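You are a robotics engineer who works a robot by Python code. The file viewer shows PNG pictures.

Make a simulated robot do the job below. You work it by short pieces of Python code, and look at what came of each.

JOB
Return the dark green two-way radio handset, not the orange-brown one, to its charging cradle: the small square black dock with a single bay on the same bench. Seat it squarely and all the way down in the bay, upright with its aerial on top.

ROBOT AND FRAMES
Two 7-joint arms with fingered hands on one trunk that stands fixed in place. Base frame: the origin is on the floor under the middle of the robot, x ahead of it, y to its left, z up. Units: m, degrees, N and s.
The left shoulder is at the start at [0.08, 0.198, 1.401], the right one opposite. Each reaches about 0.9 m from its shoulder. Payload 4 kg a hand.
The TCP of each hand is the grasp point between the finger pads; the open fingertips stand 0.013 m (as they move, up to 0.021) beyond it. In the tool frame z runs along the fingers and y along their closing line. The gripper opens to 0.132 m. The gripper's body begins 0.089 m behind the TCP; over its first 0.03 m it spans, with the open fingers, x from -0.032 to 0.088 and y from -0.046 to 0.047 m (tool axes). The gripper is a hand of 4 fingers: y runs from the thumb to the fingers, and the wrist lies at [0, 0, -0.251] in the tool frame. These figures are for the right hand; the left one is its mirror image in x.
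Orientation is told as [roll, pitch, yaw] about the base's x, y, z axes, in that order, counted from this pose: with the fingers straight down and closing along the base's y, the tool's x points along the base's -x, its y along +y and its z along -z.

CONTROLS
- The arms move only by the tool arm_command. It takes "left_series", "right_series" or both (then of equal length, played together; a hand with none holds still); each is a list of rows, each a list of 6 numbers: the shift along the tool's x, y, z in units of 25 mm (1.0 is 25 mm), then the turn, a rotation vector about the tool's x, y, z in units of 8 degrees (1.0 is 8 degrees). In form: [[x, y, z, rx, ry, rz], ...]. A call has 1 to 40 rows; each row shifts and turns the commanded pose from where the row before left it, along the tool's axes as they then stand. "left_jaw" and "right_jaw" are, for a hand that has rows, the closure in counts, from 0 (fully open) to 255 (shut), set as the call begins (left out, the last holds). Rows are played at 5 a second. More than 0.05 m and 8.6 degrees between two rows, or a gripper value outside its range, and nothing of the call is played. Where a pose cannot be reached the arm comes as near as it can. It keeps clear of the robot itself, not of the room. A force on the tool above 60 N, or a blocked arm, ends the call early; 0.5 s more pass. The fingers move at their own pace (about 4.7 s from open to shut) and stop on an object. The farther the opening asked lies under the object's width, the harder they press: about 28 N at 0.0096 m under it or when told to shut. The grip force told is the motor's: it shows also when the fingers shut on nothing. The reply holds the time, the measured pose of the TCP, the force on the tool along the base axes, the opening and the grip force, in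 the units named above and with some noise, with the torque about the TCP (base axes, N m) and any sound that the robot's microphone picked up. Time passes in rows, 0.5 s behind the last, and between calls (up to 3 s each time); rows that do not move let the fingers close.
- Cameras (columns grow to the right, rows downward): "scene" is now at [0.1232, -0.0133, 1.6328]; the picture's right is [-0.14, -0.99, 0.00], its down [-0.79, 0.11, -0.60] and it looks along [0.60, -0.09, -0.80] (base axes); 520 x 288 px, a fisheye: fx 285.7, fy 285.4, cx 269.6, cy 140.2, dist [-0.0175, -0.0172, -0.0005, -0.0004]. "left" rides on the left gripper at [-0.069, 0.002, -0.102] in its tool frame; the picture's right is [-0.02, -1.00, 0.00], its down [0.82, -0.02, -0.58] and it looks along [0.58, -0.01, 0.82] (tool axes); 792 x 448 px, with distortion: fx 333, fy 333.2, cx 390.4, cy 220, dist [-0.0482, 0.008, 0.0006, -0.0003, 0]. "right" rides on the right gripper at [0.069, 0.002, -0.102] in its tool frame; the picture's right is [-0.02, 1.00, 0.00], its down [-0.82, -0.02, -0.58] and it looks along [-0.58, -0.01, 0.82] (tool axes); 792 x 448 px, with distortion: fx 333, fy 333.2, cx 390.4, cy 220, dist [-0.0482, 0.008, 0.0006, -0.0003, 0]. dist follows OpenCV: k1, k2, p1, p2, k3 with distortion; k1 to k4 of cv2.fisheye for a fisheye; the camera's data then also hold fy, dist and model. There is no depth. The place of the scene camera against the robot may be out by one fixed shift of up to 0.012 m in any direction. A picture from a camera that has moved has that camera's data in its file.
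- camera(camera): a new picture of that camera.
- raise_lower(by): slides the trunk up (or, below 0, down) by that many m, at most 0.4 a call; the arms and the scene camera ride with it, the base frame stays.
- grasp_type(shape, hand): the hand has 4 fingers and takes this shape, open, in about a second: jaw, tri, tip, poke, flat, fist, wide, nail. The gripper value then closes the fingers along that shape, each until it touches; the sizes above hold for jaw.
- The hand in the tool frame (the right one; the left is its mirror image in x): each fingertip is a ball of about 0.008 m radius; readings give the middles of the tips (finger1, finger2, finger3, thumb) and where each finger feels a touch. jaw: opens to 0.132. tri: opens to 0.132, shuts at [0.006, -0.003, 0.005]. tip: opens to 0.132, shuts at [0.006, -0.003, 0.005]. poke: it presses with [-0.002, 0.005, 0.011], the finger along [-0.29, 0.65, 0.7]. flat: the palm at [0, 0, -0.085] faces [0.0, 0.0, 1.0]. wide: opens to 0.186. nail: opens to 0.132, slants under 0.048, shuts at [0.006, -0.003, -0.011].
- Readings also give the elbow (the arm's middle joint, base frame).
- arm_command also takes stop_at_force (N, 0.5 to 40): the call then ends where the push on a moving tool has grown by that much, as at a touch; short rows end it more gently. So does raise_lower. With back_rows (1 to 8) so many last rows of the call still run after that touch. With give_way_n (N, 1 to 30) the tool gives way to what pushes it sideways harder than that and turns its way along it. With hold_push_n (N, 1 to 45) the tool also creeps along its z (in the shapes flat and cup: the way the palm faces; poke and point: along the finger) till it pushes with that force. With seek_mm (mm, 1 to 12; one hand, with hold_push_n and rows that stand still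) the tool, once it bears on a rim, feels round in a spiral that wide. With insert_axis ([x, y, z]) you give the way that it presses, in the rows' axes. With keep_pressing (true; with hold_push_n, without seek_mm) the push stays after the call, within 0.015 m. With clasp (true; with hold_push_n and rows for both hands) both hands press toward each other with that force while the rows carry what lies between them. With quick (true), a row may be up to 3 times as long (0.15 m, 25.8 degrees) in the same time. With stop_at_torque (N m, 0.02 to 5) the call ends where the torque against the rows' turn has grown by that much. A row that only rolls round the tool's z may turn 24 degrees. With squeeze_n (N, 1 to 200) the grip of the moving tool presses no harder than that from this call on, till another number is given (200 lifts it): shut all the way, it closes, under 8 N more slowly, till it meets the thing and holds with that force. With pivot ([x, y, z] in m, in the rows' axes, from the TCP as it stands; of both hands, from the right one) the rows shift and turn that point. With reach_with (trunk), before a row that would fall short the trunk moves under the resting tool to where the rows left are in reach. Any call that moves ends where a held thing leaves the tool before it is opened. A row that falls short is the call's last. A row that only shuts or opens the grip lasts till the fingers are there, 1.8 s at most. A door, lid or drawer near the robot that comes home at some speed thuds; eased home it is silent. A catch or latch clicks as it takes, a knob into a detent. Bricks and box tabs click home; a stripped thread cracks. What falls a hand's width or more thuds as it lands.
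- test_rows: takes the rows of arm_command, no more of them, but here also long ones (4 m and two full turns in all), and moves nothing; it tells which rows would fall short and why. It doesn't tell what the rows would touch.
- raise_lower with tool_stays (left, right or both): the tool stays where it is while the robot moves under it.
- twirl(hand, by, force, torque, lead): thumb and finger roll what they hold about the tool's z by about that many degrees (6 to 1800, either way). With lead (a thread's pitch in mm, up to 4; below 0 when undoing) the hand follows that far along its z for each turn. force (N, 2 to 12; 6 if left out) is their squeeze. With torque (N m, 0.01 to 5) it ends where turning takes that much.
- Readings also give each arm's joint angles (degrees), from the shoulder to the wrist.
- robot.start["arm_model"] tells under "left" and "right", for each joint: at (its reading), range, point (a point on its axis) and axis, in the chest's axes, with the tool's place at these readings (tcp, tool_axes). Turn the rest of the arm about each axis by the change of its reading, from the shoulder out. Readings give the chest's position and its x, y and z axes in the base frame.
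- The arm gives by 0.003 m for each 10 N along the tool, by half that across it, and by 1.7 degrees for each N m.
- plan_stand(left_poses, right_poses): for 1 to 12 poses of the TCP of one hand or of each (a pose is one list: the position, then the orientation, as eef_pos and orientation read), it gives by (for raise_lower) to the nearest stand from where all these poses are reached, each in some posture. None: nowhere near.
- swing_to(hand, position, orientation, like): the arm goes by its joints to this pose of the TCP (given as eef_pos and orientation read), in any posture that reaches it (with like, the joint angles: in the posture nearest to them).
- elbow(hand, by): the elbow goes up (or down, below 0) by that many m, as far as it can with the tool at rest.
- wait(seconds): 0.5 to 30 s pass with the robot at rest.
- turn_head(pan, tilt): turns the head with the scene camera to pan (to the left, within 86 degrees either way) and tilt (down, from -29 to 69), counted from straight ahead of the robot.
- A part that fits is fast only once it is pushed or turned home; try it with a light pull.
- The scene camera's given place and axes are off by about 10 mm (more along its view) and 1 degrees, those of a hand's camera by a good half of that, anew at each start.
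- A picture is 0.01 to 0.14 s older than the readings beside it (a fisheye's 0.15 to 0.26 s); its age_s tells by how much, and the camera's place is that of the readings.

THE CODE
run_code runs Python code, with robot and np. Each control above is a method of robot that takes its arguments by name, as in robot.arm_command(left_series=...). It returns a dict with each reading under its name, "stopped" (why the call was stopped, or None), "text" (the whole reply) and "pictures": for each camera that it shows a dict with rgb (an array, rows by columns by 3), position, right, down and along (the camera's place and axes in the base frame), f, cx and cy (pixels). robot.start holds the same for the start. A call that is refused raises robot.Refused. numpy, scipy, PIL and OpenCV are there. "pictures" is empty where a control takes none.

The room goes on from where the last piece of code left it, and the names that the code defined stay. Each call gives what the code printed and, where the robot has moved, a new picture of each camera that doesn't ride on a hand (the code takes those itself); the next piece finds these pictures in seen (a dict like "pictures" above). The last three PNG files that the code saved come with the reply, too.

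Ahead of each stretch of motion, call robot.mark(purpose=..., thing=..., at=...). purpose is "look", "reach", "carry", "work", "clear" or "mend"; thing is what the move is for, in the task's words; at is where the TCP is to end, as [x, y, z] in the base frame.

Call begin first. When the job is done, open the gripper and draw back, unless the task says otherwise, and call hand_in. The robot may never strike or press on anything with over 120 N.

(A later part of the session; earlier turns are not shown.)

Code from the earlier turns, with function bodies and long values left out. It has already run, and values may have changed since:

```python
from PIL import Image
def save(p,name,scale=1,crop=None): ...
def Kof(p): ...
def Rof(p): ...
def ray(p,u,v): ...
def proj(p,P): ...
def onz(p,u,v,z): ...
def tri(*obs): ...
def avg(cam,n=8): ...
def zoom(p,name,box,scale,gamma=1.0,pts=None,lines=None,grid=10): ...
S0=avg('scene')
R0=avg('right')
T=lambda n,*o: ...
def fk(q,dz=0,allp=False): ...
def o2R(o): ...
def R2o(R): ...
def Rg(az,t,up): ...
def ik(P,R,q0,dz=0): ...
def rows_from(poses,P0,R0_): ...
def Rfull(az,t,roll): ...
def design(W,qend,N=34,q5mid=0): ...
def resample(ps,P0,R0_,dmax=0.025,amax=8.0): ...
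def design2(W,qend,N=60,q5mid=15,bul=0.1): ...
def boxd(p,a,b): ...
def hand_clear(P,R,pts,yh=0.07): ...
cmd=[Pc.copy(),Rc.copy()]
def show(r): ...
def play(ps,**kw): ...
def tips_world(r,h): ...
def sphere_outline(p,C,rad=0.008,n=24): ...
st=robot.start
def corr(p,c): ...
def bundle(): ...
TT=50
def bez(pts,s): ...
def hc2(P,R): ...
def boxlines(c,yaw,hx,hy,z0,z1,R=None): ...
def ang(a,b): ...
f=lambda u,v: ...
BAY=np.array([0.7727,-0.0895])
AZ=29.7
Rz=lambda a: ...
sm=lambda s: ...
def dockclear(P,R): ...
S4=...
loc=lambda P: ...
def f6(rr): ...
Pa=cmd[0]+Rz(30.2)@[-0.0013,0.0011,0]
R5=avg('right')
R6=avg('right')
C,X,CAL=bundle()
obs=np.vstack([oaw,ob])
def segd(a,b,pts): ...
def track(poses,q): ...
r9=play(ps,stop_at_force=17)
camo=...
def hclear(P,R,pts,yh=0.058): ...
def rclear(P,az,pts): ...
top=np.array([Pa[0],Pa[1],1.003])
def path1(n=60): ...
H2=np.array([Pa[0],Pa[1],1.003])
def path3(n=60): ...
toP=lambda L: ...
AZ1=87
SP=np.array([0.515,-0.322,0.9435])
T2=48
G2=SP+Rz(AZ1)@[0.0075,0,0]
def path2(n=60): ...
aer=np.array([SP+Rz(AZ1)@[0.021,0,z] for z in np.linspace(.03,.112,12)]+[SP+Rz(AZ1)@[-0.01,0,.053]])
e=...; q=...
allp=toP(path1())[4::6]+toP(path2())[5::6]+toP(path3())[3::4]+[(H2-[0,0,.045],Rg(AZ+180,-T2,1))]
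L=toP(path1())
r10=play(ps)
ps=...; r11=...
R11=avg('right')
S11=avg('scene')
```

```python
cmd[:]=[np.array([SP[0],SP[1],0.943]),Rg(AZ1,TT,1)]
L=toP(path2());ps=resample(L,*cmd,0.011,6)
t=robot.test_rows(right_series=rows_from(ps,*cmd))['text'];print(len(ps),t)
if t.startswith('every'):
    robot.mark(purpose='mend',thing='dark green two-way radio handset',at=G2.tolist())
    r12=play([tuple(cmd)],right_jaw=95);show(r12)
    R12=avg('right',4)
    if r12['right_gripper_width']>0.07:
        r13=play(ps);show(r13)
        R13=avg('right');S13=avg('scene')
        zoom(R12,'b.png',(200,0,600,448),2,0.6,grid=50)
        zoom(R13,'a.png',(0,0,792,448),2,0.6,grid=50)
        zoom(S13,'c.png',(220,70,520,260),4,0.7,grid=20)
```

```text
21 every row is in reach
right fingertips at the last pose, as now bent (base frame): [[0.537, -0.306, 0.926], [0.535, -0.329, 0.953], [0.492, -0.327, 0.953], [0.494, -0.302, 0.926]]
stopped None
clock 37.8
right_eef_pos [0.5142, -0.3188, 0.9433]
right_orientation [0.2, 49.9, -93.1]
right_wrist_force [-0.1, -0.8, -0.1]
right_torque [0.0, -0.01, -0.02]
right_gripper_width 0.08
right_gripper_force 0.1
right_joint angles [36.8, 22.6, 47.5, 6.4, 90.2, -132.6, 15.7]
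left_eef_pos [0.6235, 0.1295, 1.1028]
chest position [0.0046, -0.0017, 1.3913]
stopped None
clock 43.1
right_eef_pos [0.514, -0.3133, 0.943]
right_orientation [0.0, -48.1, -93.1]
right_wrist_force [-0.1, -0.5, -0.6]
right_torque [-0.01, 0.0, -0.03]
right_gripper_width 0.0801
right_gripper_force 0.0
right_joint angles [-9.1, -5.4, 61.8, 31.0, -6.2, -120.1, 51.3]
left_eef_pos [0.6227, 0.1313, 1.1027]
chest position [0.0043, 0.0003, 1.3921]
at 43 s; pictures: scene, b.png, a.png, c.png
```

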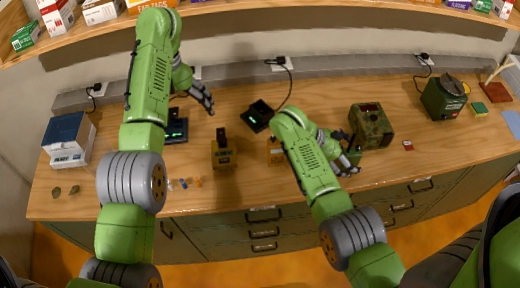

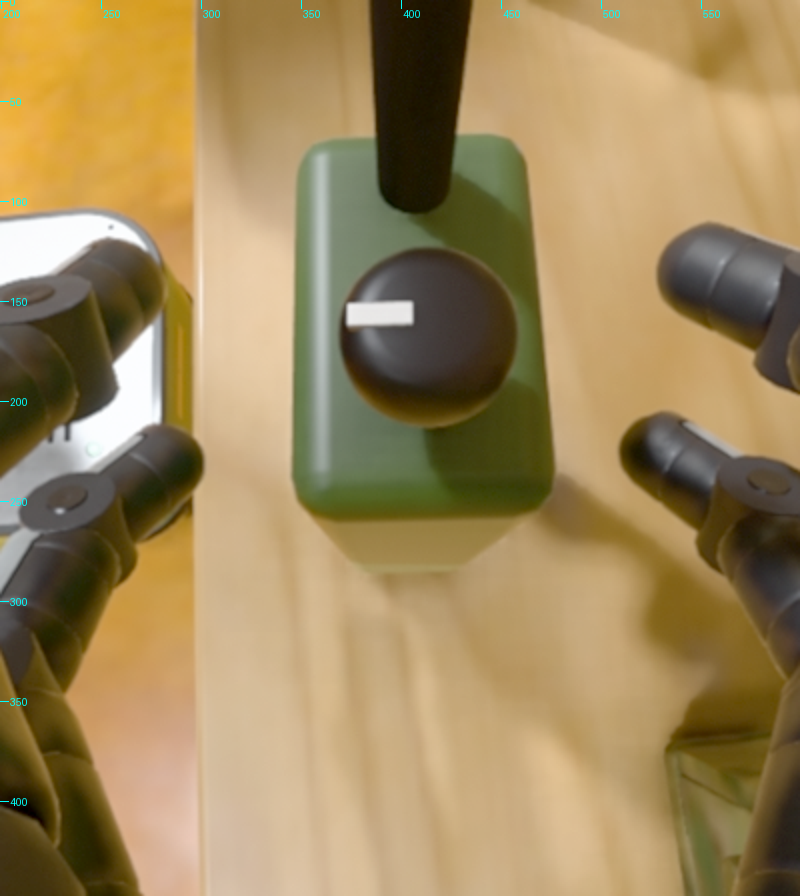

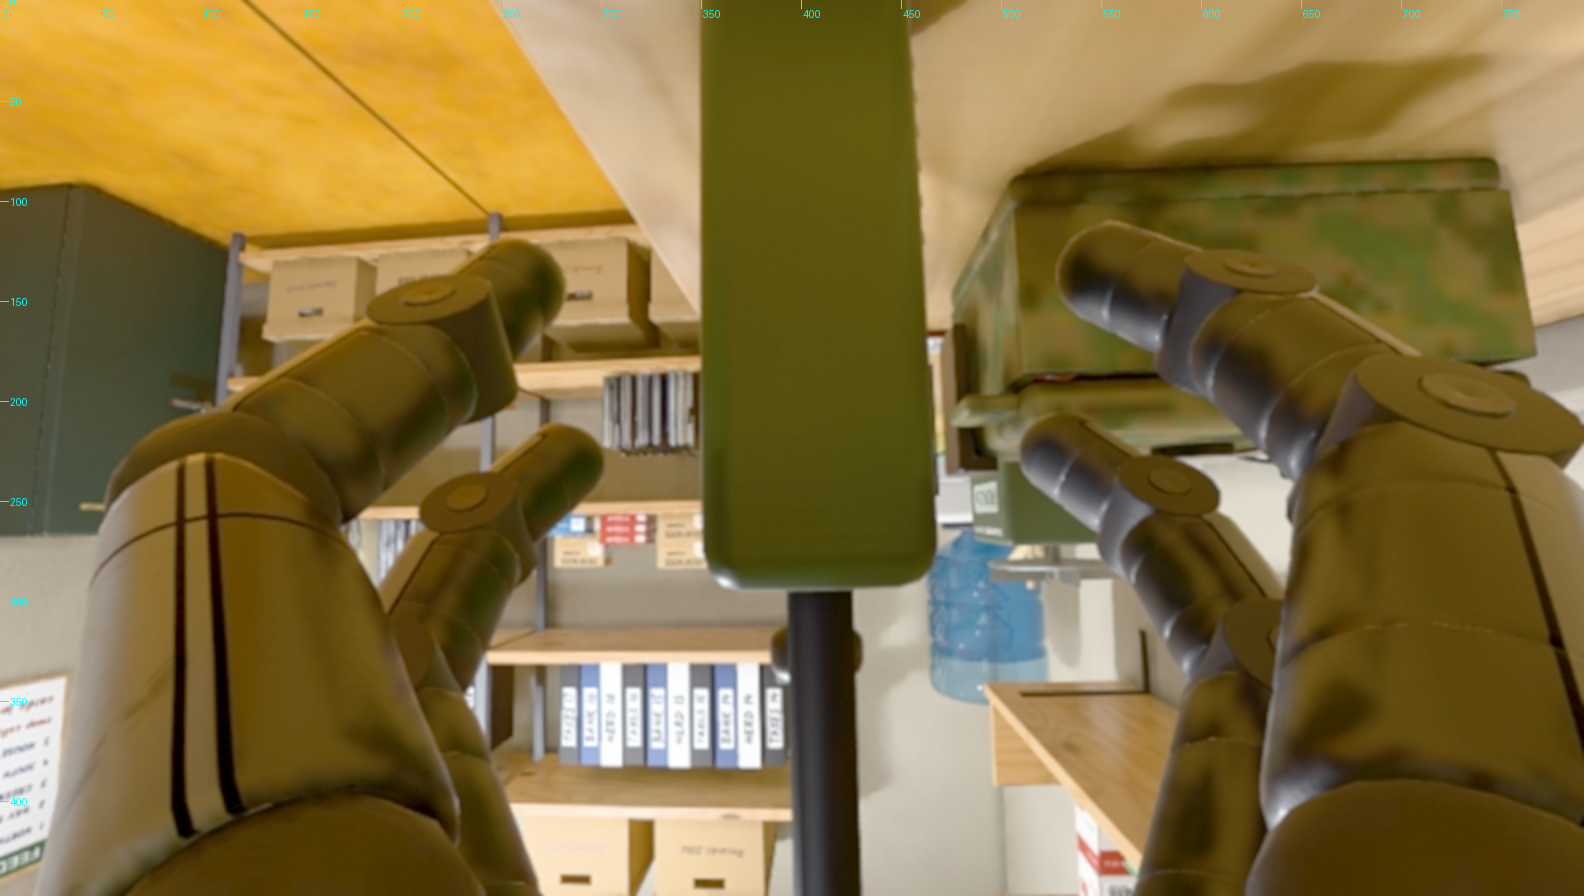

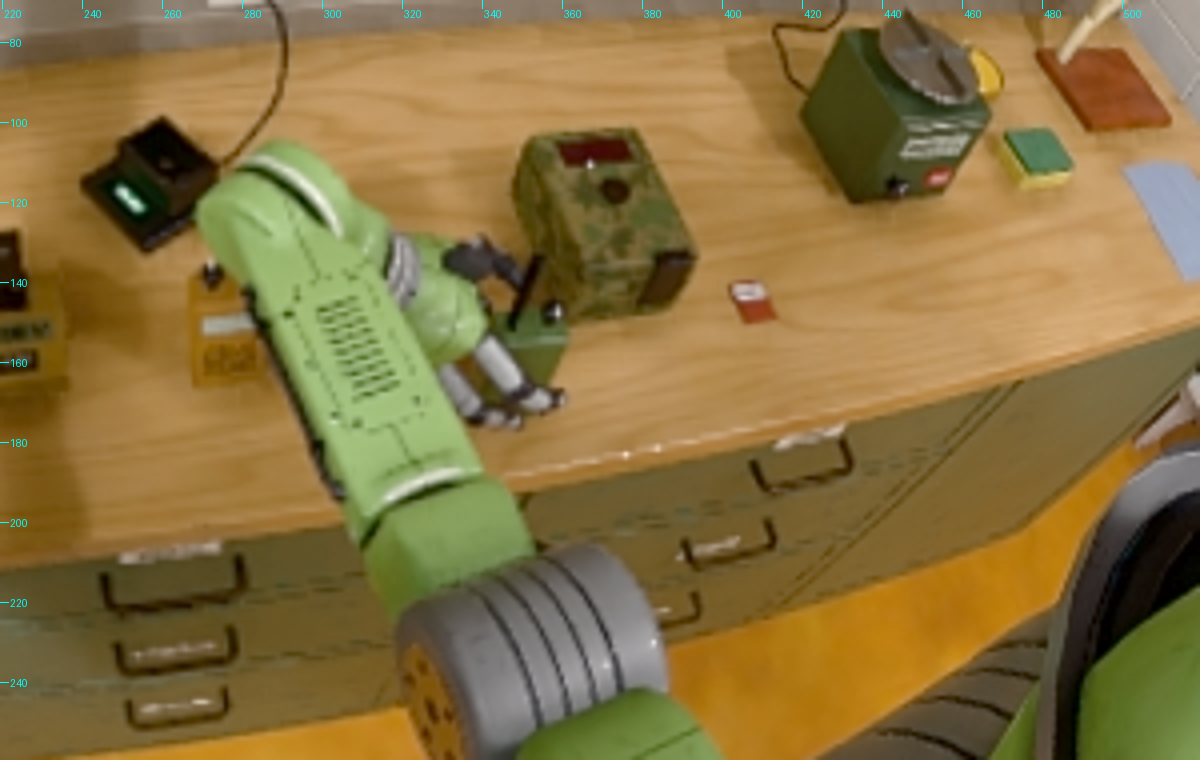

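```python
r14=play([tuple(cmd)],right_jaw=255)
if r14['right_gripper_force']<25: r14=play([tuple(cmd)])
show(r14);print(r14.get('right_touch'))
R14=avg('right');S14=avg('scene')
zoom(R14,'a.png',(320,0,500,448),3,0.6,grid=10)
def toolpose(p):
    R=Rof(p)@(o2R(st['right_orientation']).T@Rof(R0)).T
    return p['position']-R@[0.0689,0.0014,-0.102],R
def edge(p,v,u0,u1,ax=1):
    a=p['rgb'].astype(float)
    row=a[v-2:v+3,u0:u1].mean(0) if ax==1 else a[u0:u1,v-2:v+3].mean(1)
    g=np.linalg.norm(np.diff(row,axis=0),axis=1);i=int(np.clip(g.argmax(),1,len(g)-2));w=g[i-1:i+2]
    return u0+i+.5+(w[2]-w[0])/(2*(2*w[1]-w[0]-w[2]))
lz=lambda P:np.round((P-SP)@Rz(AZ1),4)
for nm,p in (('R11',R11),('R12',R12)):
    c=corr(p,CAL[1]);P,R=toolpose(p)
    print(nm,lz(P),[lz(onz(c,u,v,0.968))[:2] for u,v in ((edge(p,200,335,360),200),(edge(p,200,465,490),200),(440,edge(p,440,55,80,0)),(412,259))],lz(onz(c,403,286.5,.866)))
for nm,p in (('R13',R13),('R14',R14)):
    c=corr(p,CAL[1]);P,R=toolpose(p);print(nm,lz(P),lz(c['position']))
    for v in (40,70,100,265):
        ul,ur=edge(p,v,340,365),edge(p,v,445,475)
        dl=ray(c,ul,v)[1]@Rz(AZ1);dr=ray(c,ur,v)[1]@Rz(AZ1)
        s=0.0342/(dl[1]/-dl[0]-dr[1]/-dr[0]);print('   ',v,round(ul,1),round(ur,1),lz(c['position'])+s*(dl/-dl[0]+dr/-dr[0])/2)
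c=corr(R13,CAL[1]);print('camo',onz(c,507,87,.862),onz(c,745,79,.862));o,d=ray(c,560,228);print(o+d*(-0.415-o[1])/d[1])
```

```text
stopped None
clock 45.9
right_eef_pos [0.5142, -0.3131, 0.9419]
right_orientation [-0.1, -48.0, -93.1]
right_wrist_force [0.6, -0.9, 0.7]
right_torque [0.01, -0.01, -0.03]
right_gripper_width 0.0304
right_gripper_force 28.1
right_joint angles [-9.1, -5.5, 61.8, 31.0, -6.2, -120.0, 51.3]
left_eef_pos [0.6227, 0.1311, 1.1027]
chest position [0.0045, 0.0, 1.3921]
[[0.018, 0.0176, 0.0051], [-0.0179, 0.0171, 0.004], [-0.0183, -0.0172, 0.005], [0.0186, -0.0163, 0.0038]]
R11 [ 0.002  -0.0002 -0.0002] [array([-0.0074,  0.0158]), array([-0.0084, -0.0186]), array([ 0.0344, -0.0117]), array([-0.0237, -0.0009])] [-0.0243  0.     -0.0775]
R12 [ 0.0026  0.0009 -0.0004] [array([-0.0067,  0.0172]), array([-0.0077, -0.0171]), array([ 0.0348, -0.0106]), array([-0.023 ,  0.0001])] [-0.0241  0.0014 -0.0775]
R13 [ 0.0087 -0.0003 -0.0001] [0.1224 0.0018 0.0218]
    40 349.5 456.0 [ 0.0244 -0.0007 -0.0479]
    70 349.8 457.8 [ 0.0243 -0.0008 -0.0375]
    100 349.7 460.3 [ 0.0251 -0.0009 -0.027 ]
    265 350.7 468.0 [ 0.0245 -0.0009  0.0236]
R14 [ 0.0084 -0.0001 -0.0007] [0.1221 0.0019 0.0213]
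    40 350.7 457.9 [ 0.0248 -0.0011 -0.048 ]
    70 350.8 460.1 [ 0.0251 -0.0012 -0.0374]
    100 350.7 462.3 [ 0.0257 -0.0012 -0.0271]
    265 352.1 470.5 [ 0.0251 -0.0014  0.023 ]
camo [ 0.5778 -0.3957  0.862 ] [ 0.7222 -0.3965  0.862 ]
[ 0.6104 -0.415   0.9481]
at 46 s; pictures: scene, a.png
```

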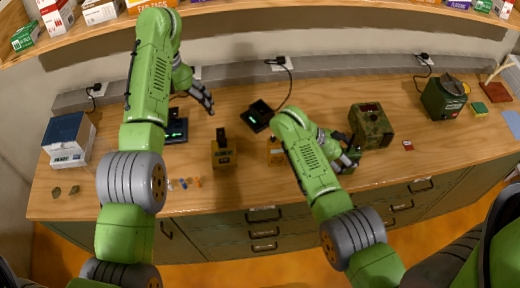

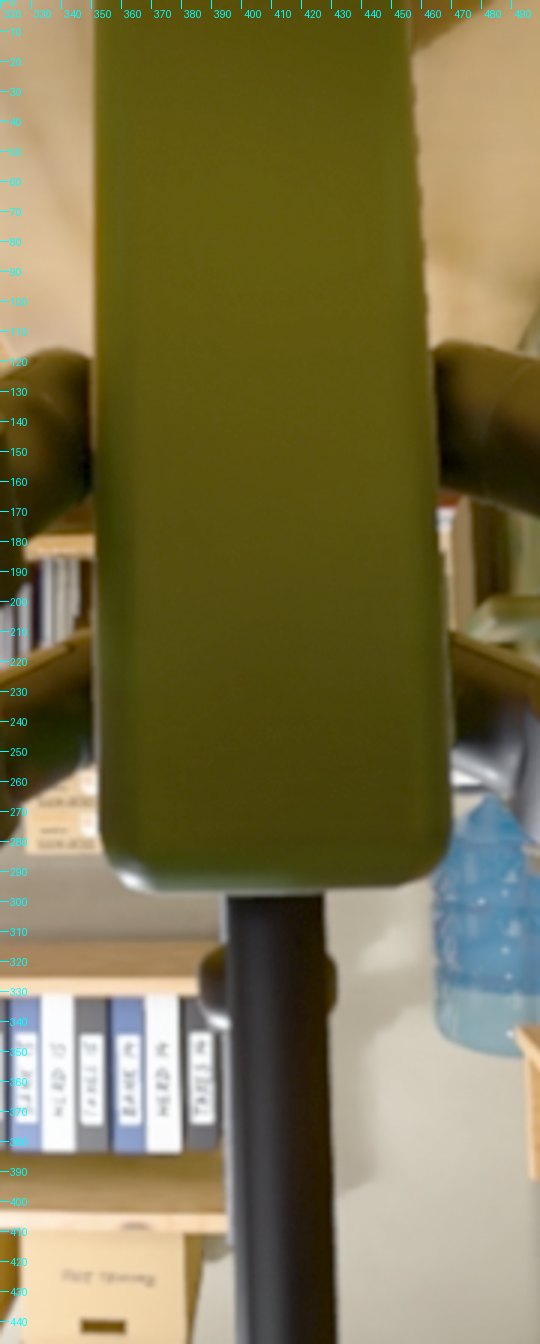

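```python
def radio_lines(cen,az,z0):
    L=boxlines([cen[0],cen[1],0],az,.029,.017,z0,z0+.111)
    a=np.r_[cen[:2],z0]+Rz(az)@[0.0175,0,0];L.append((a+[0,0,.111],a+[0,0,.191]))
    return L,np.r_[cen[:2],z0]+Rz(az)@[-0.0135,0,.1305]
ims=[]
for p,rr,cen,az,z0,box in ((S0,None,[0.726,-0.2032],0,.8625,(270,72,330,137)),(S11,r11,SP+Rz(AZ1)@[.005,0,0],AZ1,.8625,(322,122,382,187)),(S13,r13,SP+Rz(AZ1)@[.005,0,0],AZ1,.8625,(322,122,382,187)),(S14,r14,SP+Rz(AZ1)@[.005,0,0],AZ1,.8625,(322,122,382,187))):
    c=corr(p,CAL[0]);L,k=radio_lines(np.array(cen),az,z0)
    pts=[k]+([] if rr is None else list(tips_world(rr,'right')+[.001,.0005,.0005]))
    zoom(p,'t.png',box,11,0.6,lines=[proj(c,l) for l in L],pts=proj(c,pts));ims.append(np.array(Image.open('t.png')))
Image.fromarray(np.vstack([np.hstack(ims[:2]),np.hstack(ims[2:])])).save('a.png')
c=corr(R14,CAL[1]);L,k=radio_lines(SP+Rz(AZ1)@[.005,-.001,0],AZ1,.8625)
zoom(R14,'t.png',(330,230,490,448),5,0.6,lines=[proj(c,l) for l in L],pts=sphere_outline(c,k,.0085))
c=corr(R11,CAL[1])
zoom(R11,'b.png',(330,50,500,300),4,0.6,lines=[proj(c,l) for l in L[:-1]],pts=np.vstack([sphere_outline(c,k,.0085),sphere_outline(c,L[-1][0],.005)]))
```

```text
at 46 s; pictures: a.png, t.png, b.png
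```

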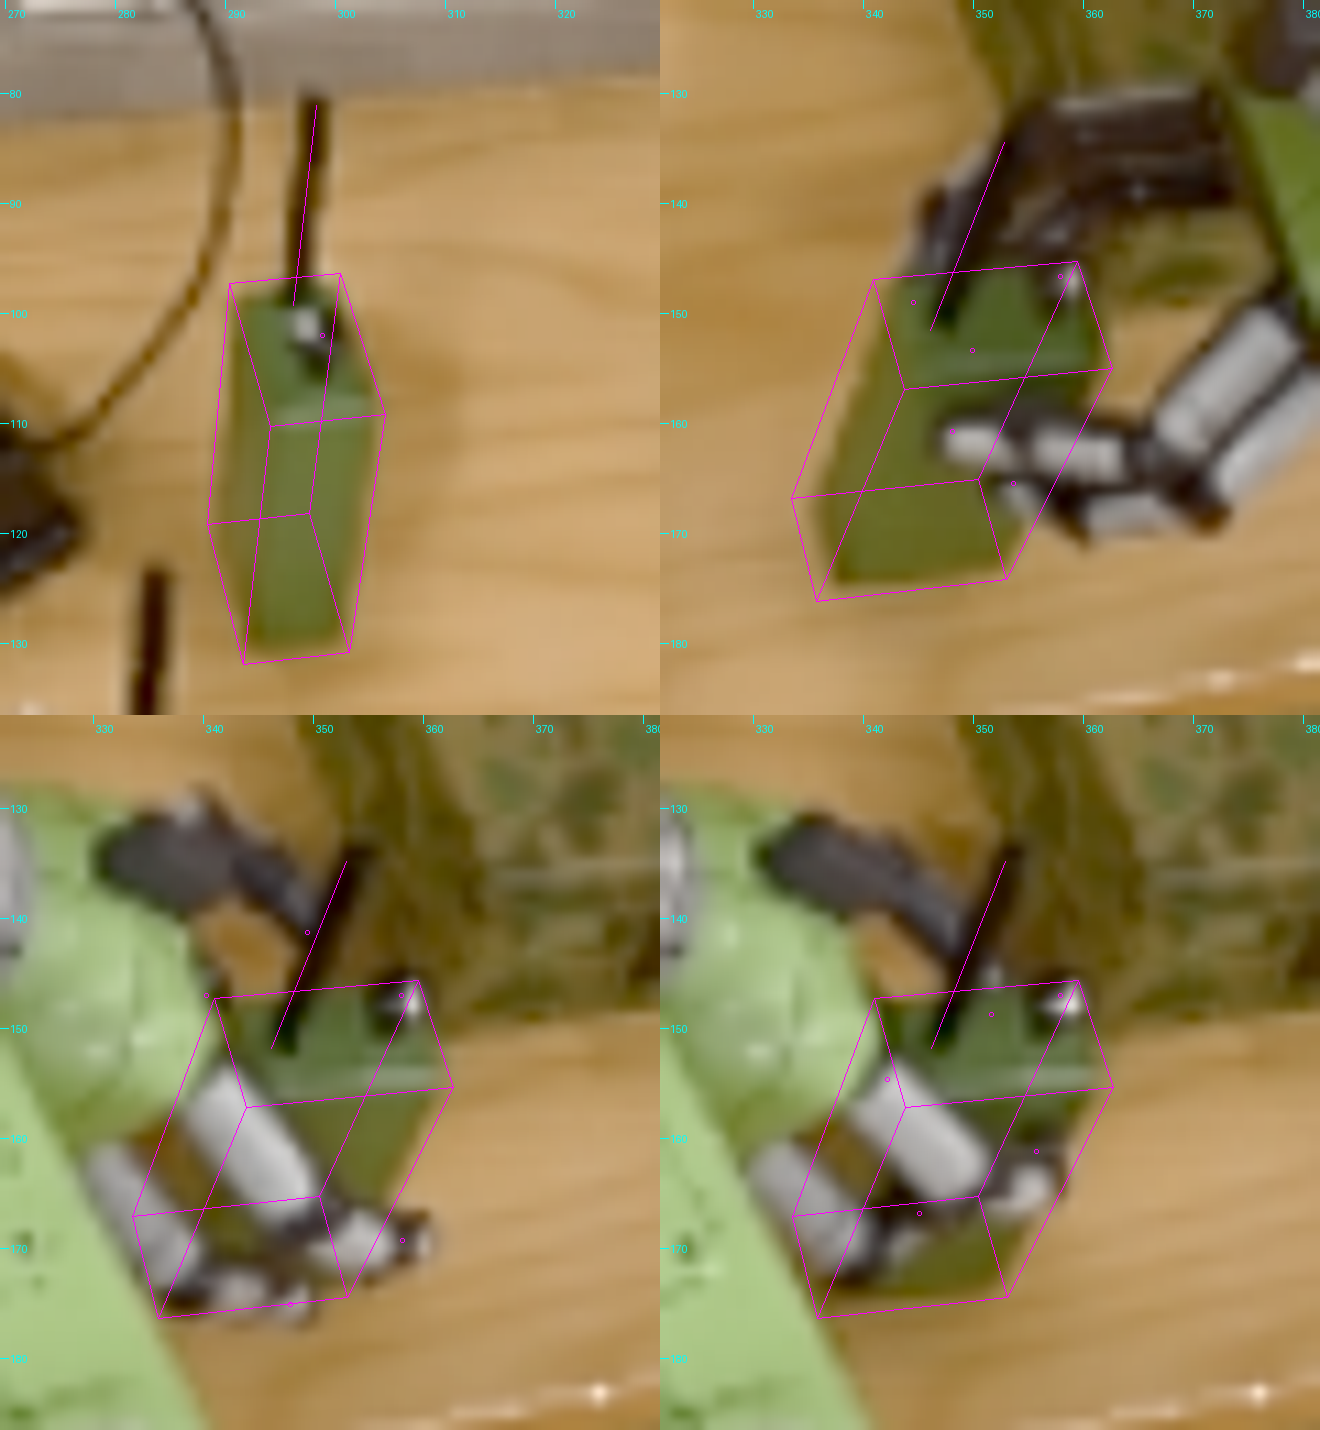

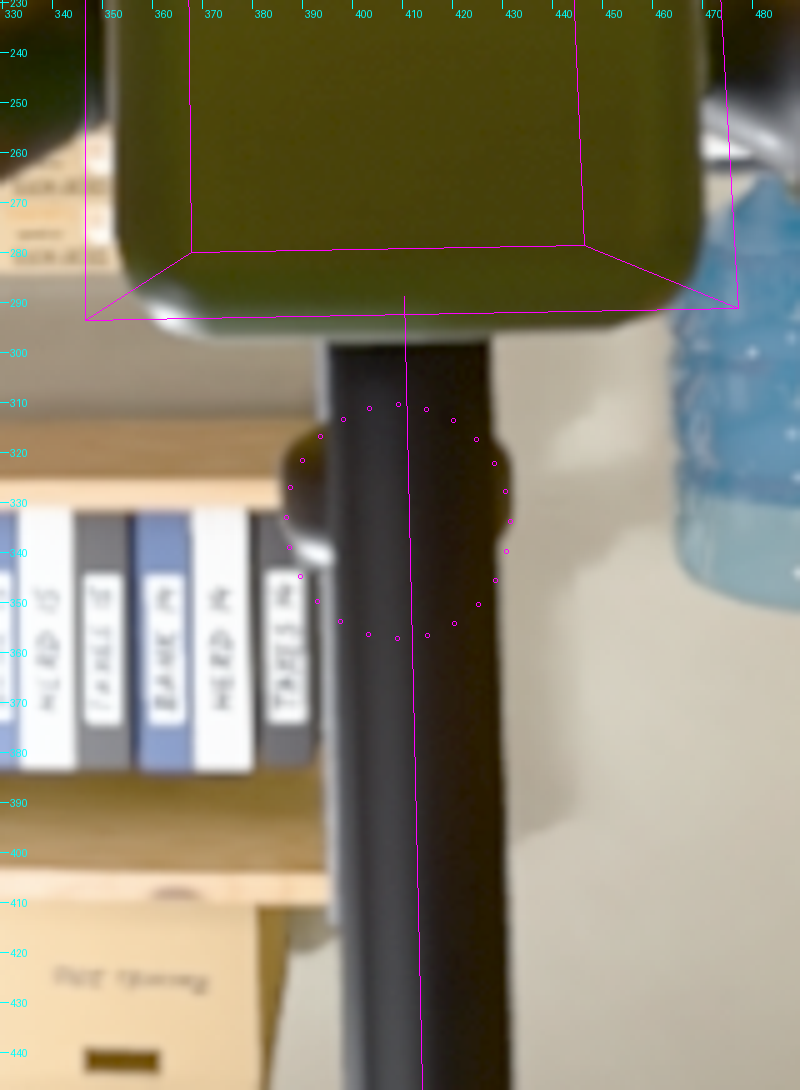

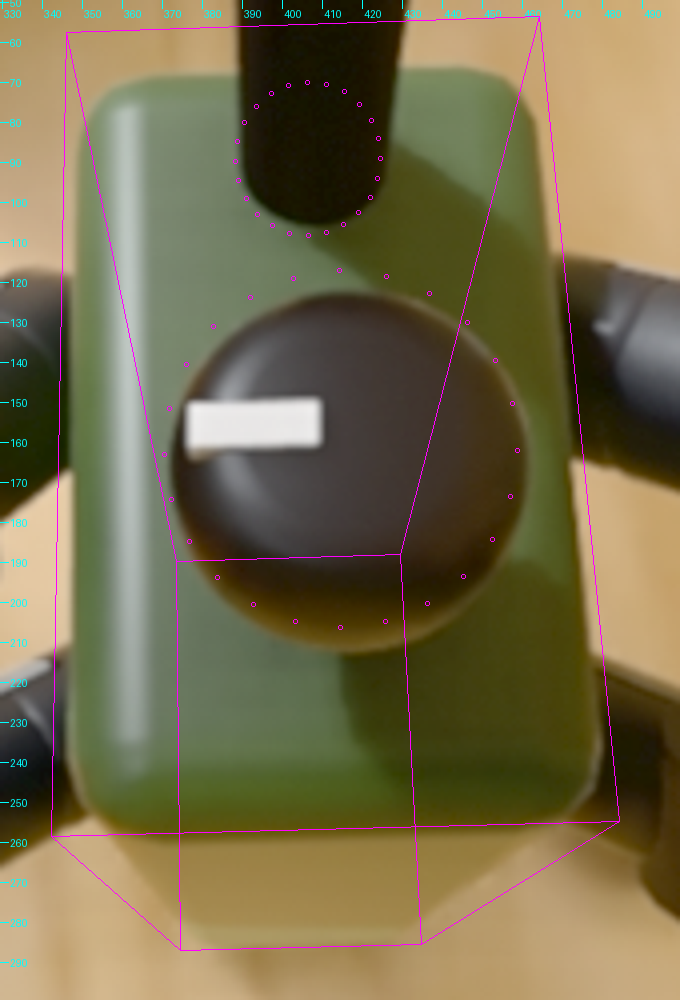

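```python
H2=np.array([Pa[0],Pa[1],0.9995])+Rz(30)@[-0.0033,0,0];AZ=30.0
L=path3();ps=resample(toP(L),*cmd,0.02,6)
RD=Rg(AZ+180,-T2,1)
d1=np.array([hclear(P,R,obs,.052) for P,R in ps+[(H2-[0,0,.04],RD)]]);d2=np.array([min(hclear(P,Rg(a,t,1),camo+[0,.005,.012]),rclear(P,a,camo+[0,.005,.012])) for P,a,t in L])
print(np.round(d1,3),d2.min())
t=robot.test_rows(right_series=rows_from(ps+[(H2-[0,0,.045],RD)],*cmd))['text'];print(len(ps),t)
if d1.min()>0.018 and d2.min()>0.02 and t.startswith('every'):
    robot.mark(purpose='carry',thing='dark green two-way radio handset',at=H2.tolist())
    r15=play(ps);show(r15)
    R15=avg('right');c15=corr(R15,CAL[1]);S15=avg('scene')
    Ld=boxlines([*BAY,0],30.2,.038,.0265,.882,.912)
    zoom(R15,'a.png',(0,0,792,448),2,0.6,lines=[proj(c15,l) for l in Ld],pts=proj(c15,[X[k] for k in ('sock1','sock2','pad')]),grid=50)
    ims=[]
    for p in (S4,S15):
        c=corr(p,CAL[0])
        zoom(p,'t.png',(232,52,297,140),11,0.6,lines=[proj(c,l) for l in Ld+boxlines([*BAY,0],30,.029,.017,.92,1.031)]);ims.append(np.array(Image.open('t.png')))
    Image.fromarray(np.hstack(ims)).save('b.png')
    zoom(S15,'t.png',(220,50,380,190),7,0.7)
```

```text
[0.021 0.03  0.039 0.04  0.042 0.044 0.047 0.05  0.053 0.056 0.059 0.059
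 0.059 0.058 0.058 0.057 0.057 0.056 0.055 0.054 0.054 0.052 0.051 0.047
 0.038 0.018] 0.03266861565407334
25 every row is in reach
right fingertips at the last pose, as now bent (base frame): [[0.746, -0.077, 0.937], [0.766, -0.065, 0.964], [0.788, -0.102, 0.964], [0.766, -0.115, 0.937]]
stopped None
clock 51.5
right_eef_pos [0.7643, -0.091, 0.9973]
right_orientation [-0.4, -47.8, 30.1]
right_wrist_force [-0.1, 0.0, -1.9]
right_torque [0.0, 0.02, -0.01]
right_gripper_width 0.0304
right_gripper_force 27.6
right_joint angles [-1.7, 15.8, 46.2, 30.4, 42.3, -59.7, -111.2]
left_eef_pos [0.6228, 0.1313, 1.1027]
chest position [0.0057, -0.0008, 1.4002]
at 51 s; pictures: scene, a.png, b.png, t.png
```

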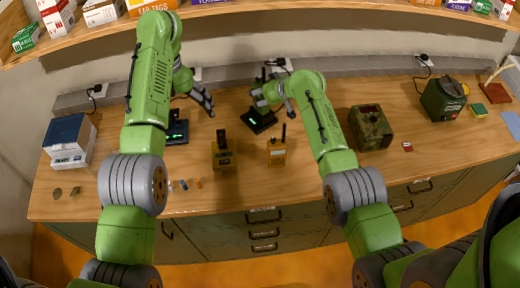

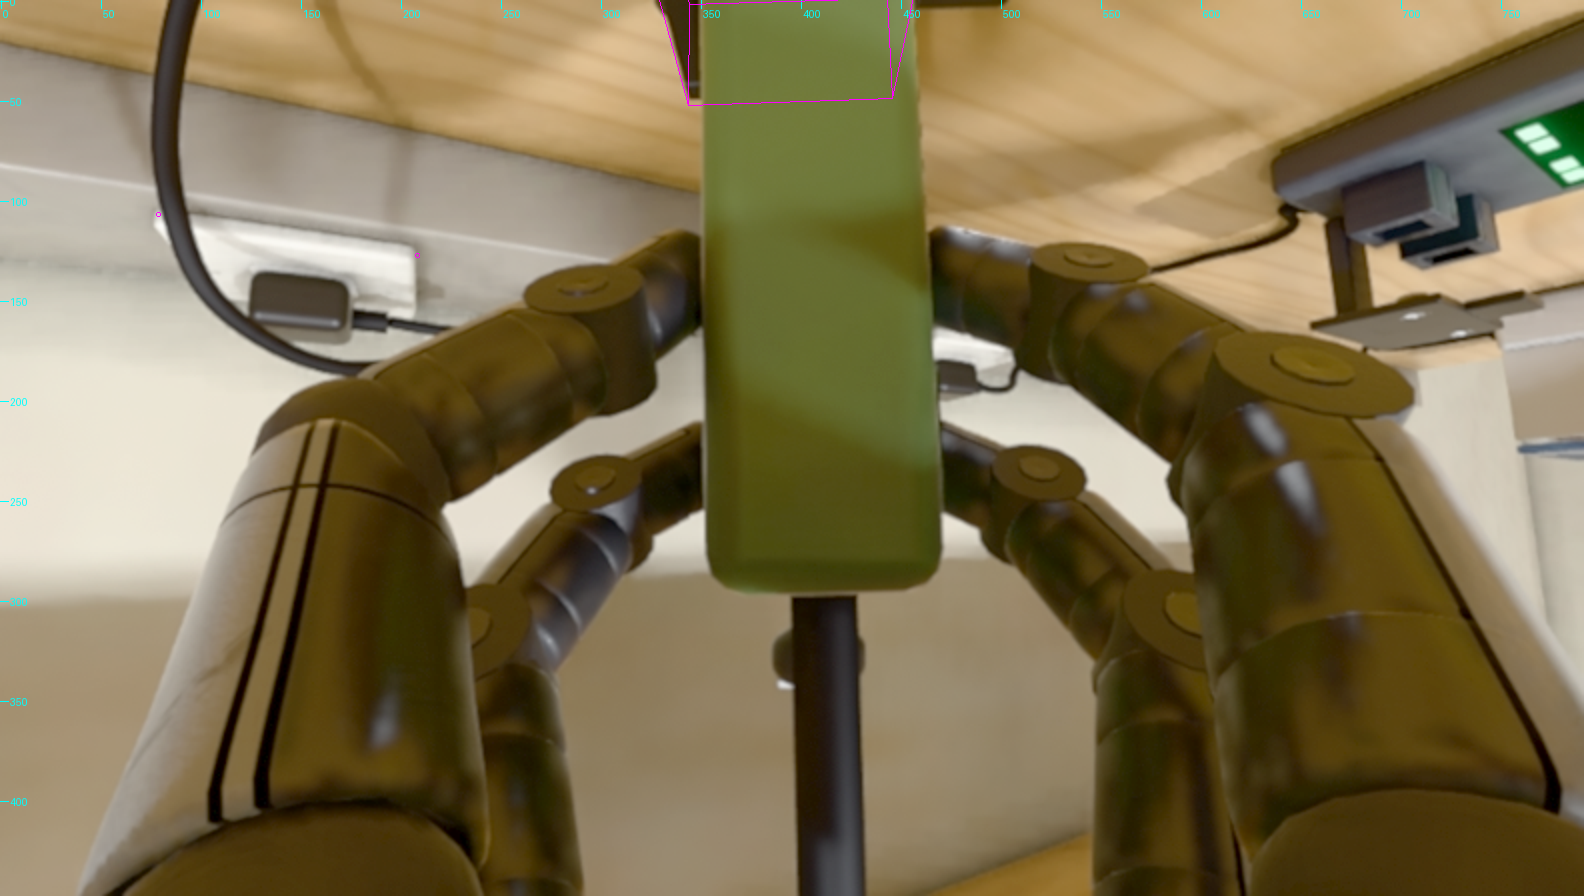

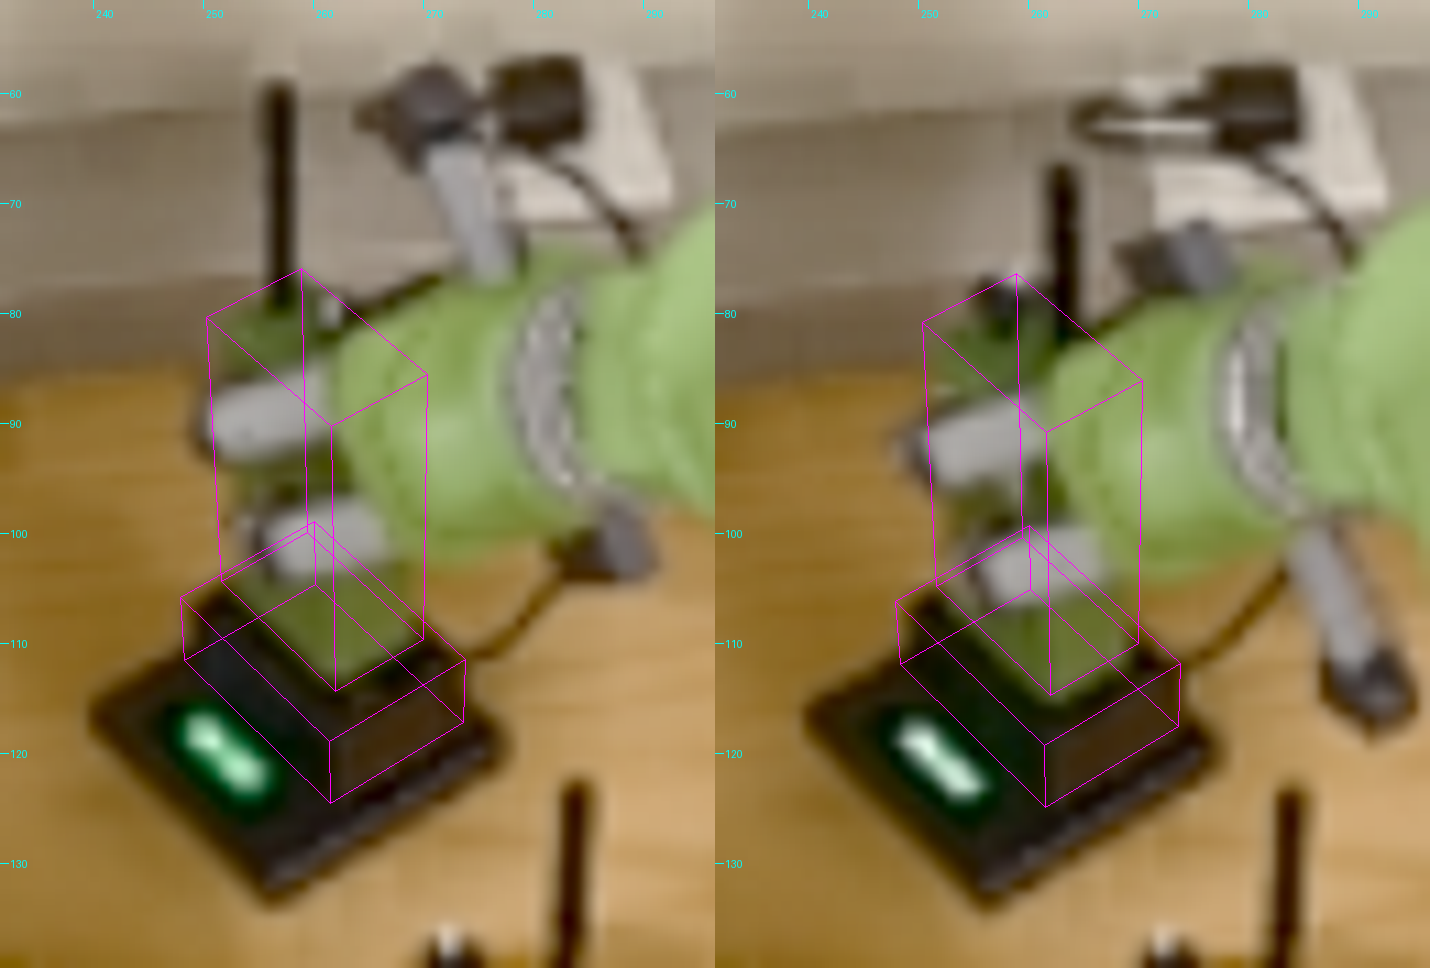

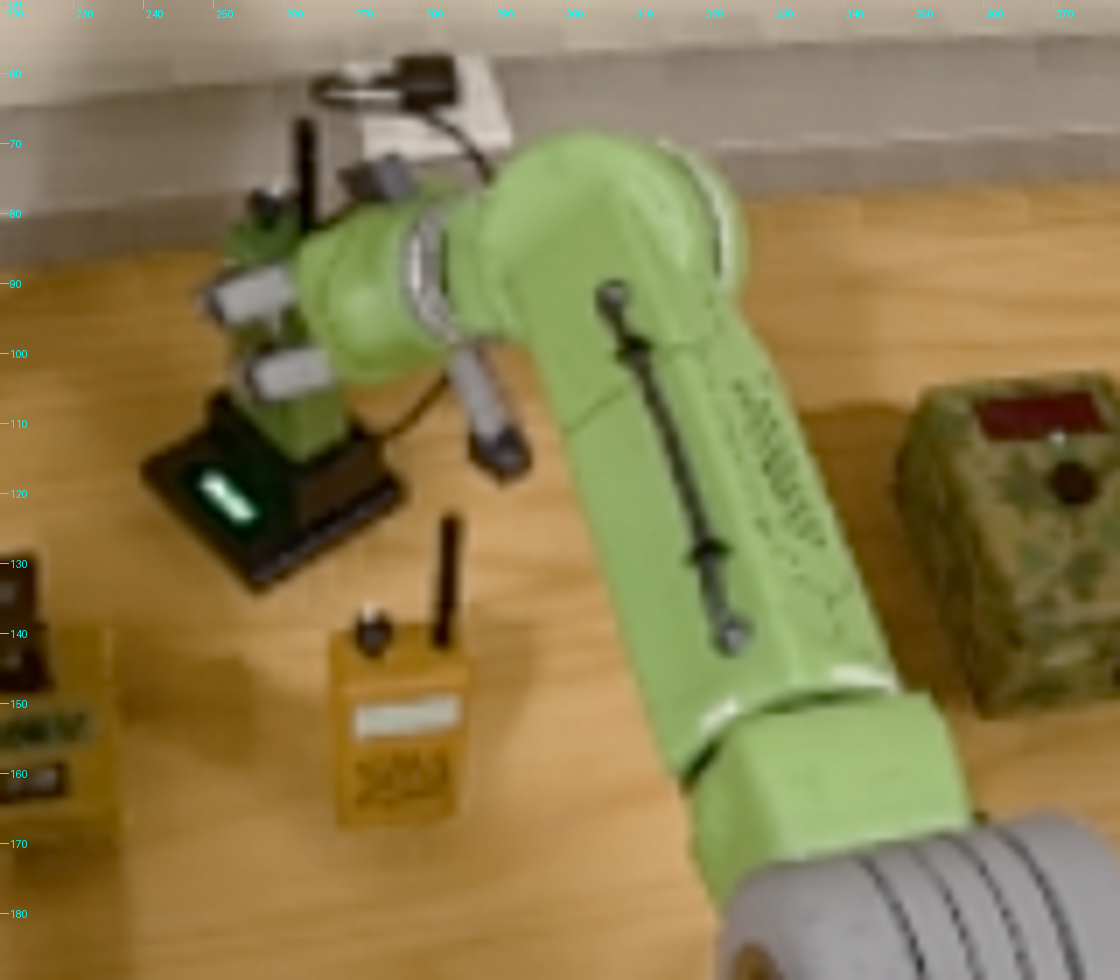

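```python
P15,Rt15=toolpose(R15);print(loc(P15),loc(toolpose(R5)[0]),loc(toolpose(R6)[0]),loc(c15['position']))
ve=edge(R15,346,42,60,0);ue=edge(R15,44,335,348);print(ue,ve,'bay far right corner',loc(onz(c15,ue,ve,.911)))
for v in (70,100,265):
    ul,ur=edge(R15,v,345,365),edge(R15,v,445,475)
    dl=ray(c15,ul,v)[1]@Rz(30.2);dr=ray(c15,ur,v)[1]@Rz(30.2)
    s=0.0341/abs(dl[1]/dl[0]-dr[1]/dr[0]);print(v,round(ul,1),round(ur,1),loc(c15['position'])+s*(dl/dl[0]+dr/dr[0])/2+[0.029-0.0044,0,0])
zoom(R15,'a.png',(320,0,520,80),7,0.5)
```

```text
[-0.0071  0.0029  0.9977] [-0.0027  0.0015  0.9655] [-0.004   0.0024  0.964 ] [-0.1207  0.0015  1.0202]
342.4289119098465 49.190689015874135 bay far right corner [ 0.0369 -0.027   0.911 ]
70 351.3 460.0 [0.0009 0.0039 0.9608]
100 351.7 462.5 [0.0005 0.0041 0.9711]
265 352.0 470.7 [0.0005 0.0043 1.0214]
at 51 s; pictures: a.png
```

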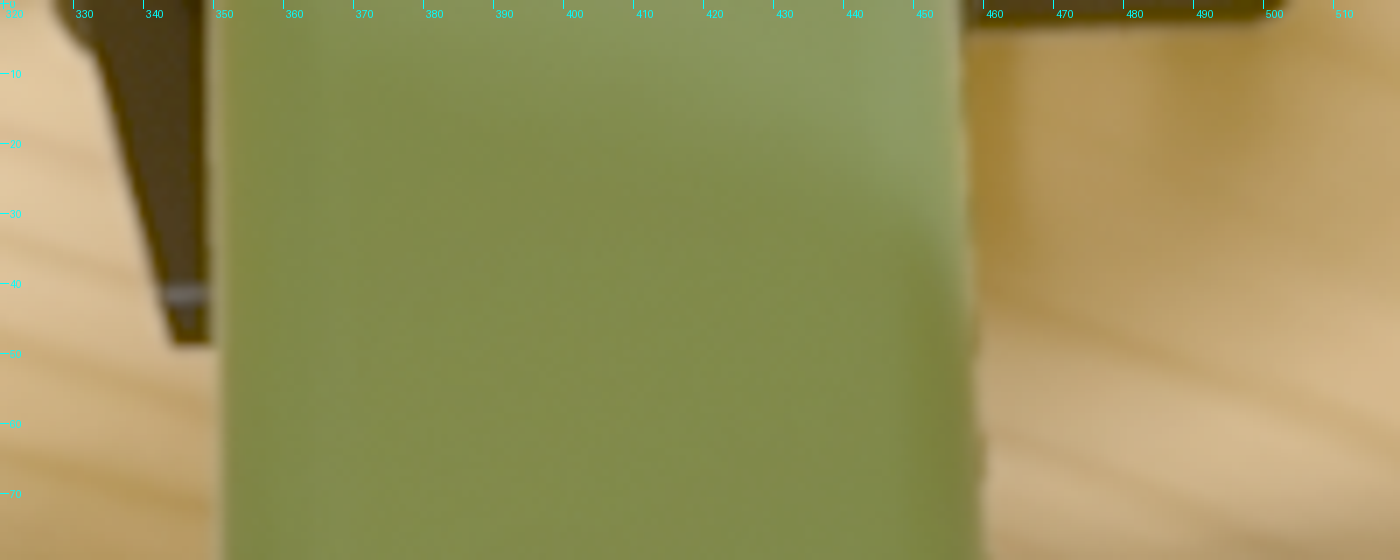

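```python
Pb=cmd[0]+Rz(30.2)@[0.0005,-0.0031,0]
ps=[(Pb-[0,0,d],RD) for d in (0.0005,0.003,0.007,0.012,0.017,0.022,0.027,0.031,0.034,0.036,0.038,0.040,0.0415,0.043,0.0445,0.046)]
robot.mark(purpose='carry',thing='dark green two-way radio handset into the charging cradle',at=(Pb-[0,0,0.036]).tolist())
r16=play(ps,stop_at_force=7);print(r16['text'])
R16=avg('right');S16=avg('scene')
zoom(R16,'a.png',(0,0,792,448),2,0.6,grid=50)
zoom(S16,'c.png',(220,50,380,190),7,0.7)
```

```text
clock: 54.8
left_eef_pos: [0.623, 0.1313, 1.1026]
left_orientation: [0.0, 0.1, 0.0]
left_wrist_force: [-0.4, -0.1, -0.4]
left_torque: [0.0, -0.01, 0.02]
left_gripper_width: 0.1318
left_gripper_force: 0.0
left_shape: jaw
left_fingertips: [[-0.0177, 0.0741, 0.0048], [0.0176, 0.0745, 0.0053], [0.0183, -0.0742, 0.0048], [-0.0186, -0.0734, 0.0049]]
left_joint angles: [-7.0, 27.4, 55.2, 31.2, 117.6, 150.7, -145.4]
left_elbow: [0.329, 0.1668, 1.267]
right_eef_pos: [0.7663, -0.0936, 0.9627]
right_orientation: [-0.3, -48.1, 29.8]
right_wrist_force: [0.2, 0.3, -0.2]
right_torque: [0.04, 0.02, -0.02]
right_gripper_width: 0.0304
right_gripper_force: 28.8
right_shape: jaw
right_fingertips: [[0.0185, 0.0218, 0.0049], [-0.0179, 0.0222, 0.0042], [-0.0182, -0.0204, 0.0038], [0.0194, -0.0213, 0.0035]]
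right_touch: [[0.0179, 0.0161, 0.0057], [-0.0186, 0.0166, 0.0029], [-0.0184, -0.0172, 0.0038], [0.0198, -0.0176, 0.0047]]
right_joint angles: [-1.2, 19.3, 39.2, 28.7, 43.5, -54.0, -116.8]
right_elbow: [0.2951, -0.1926, 1.1823]
right joints allow a turn about the tool's z of: [300.0, -60.0]
trunk travel left (down, up): [-0.81, 0.03]
chest position: [0.0056, -0.0008, 1.4002]
chest axes: [[1.0, 0.0, -0.0036], [0.0, 1.0, 0.0001], [0.0036, -0.0001, 1.0]]
head pan, tilt: [-8.1, 52.7]
stops so far: 1
stopped in row 14 (right hand): the force on the tool changed by as much as was asked; the commanded pose now lies on the row's line, as far along as the tool got
at 55 s; pictures: scene, a.png, c.png
```

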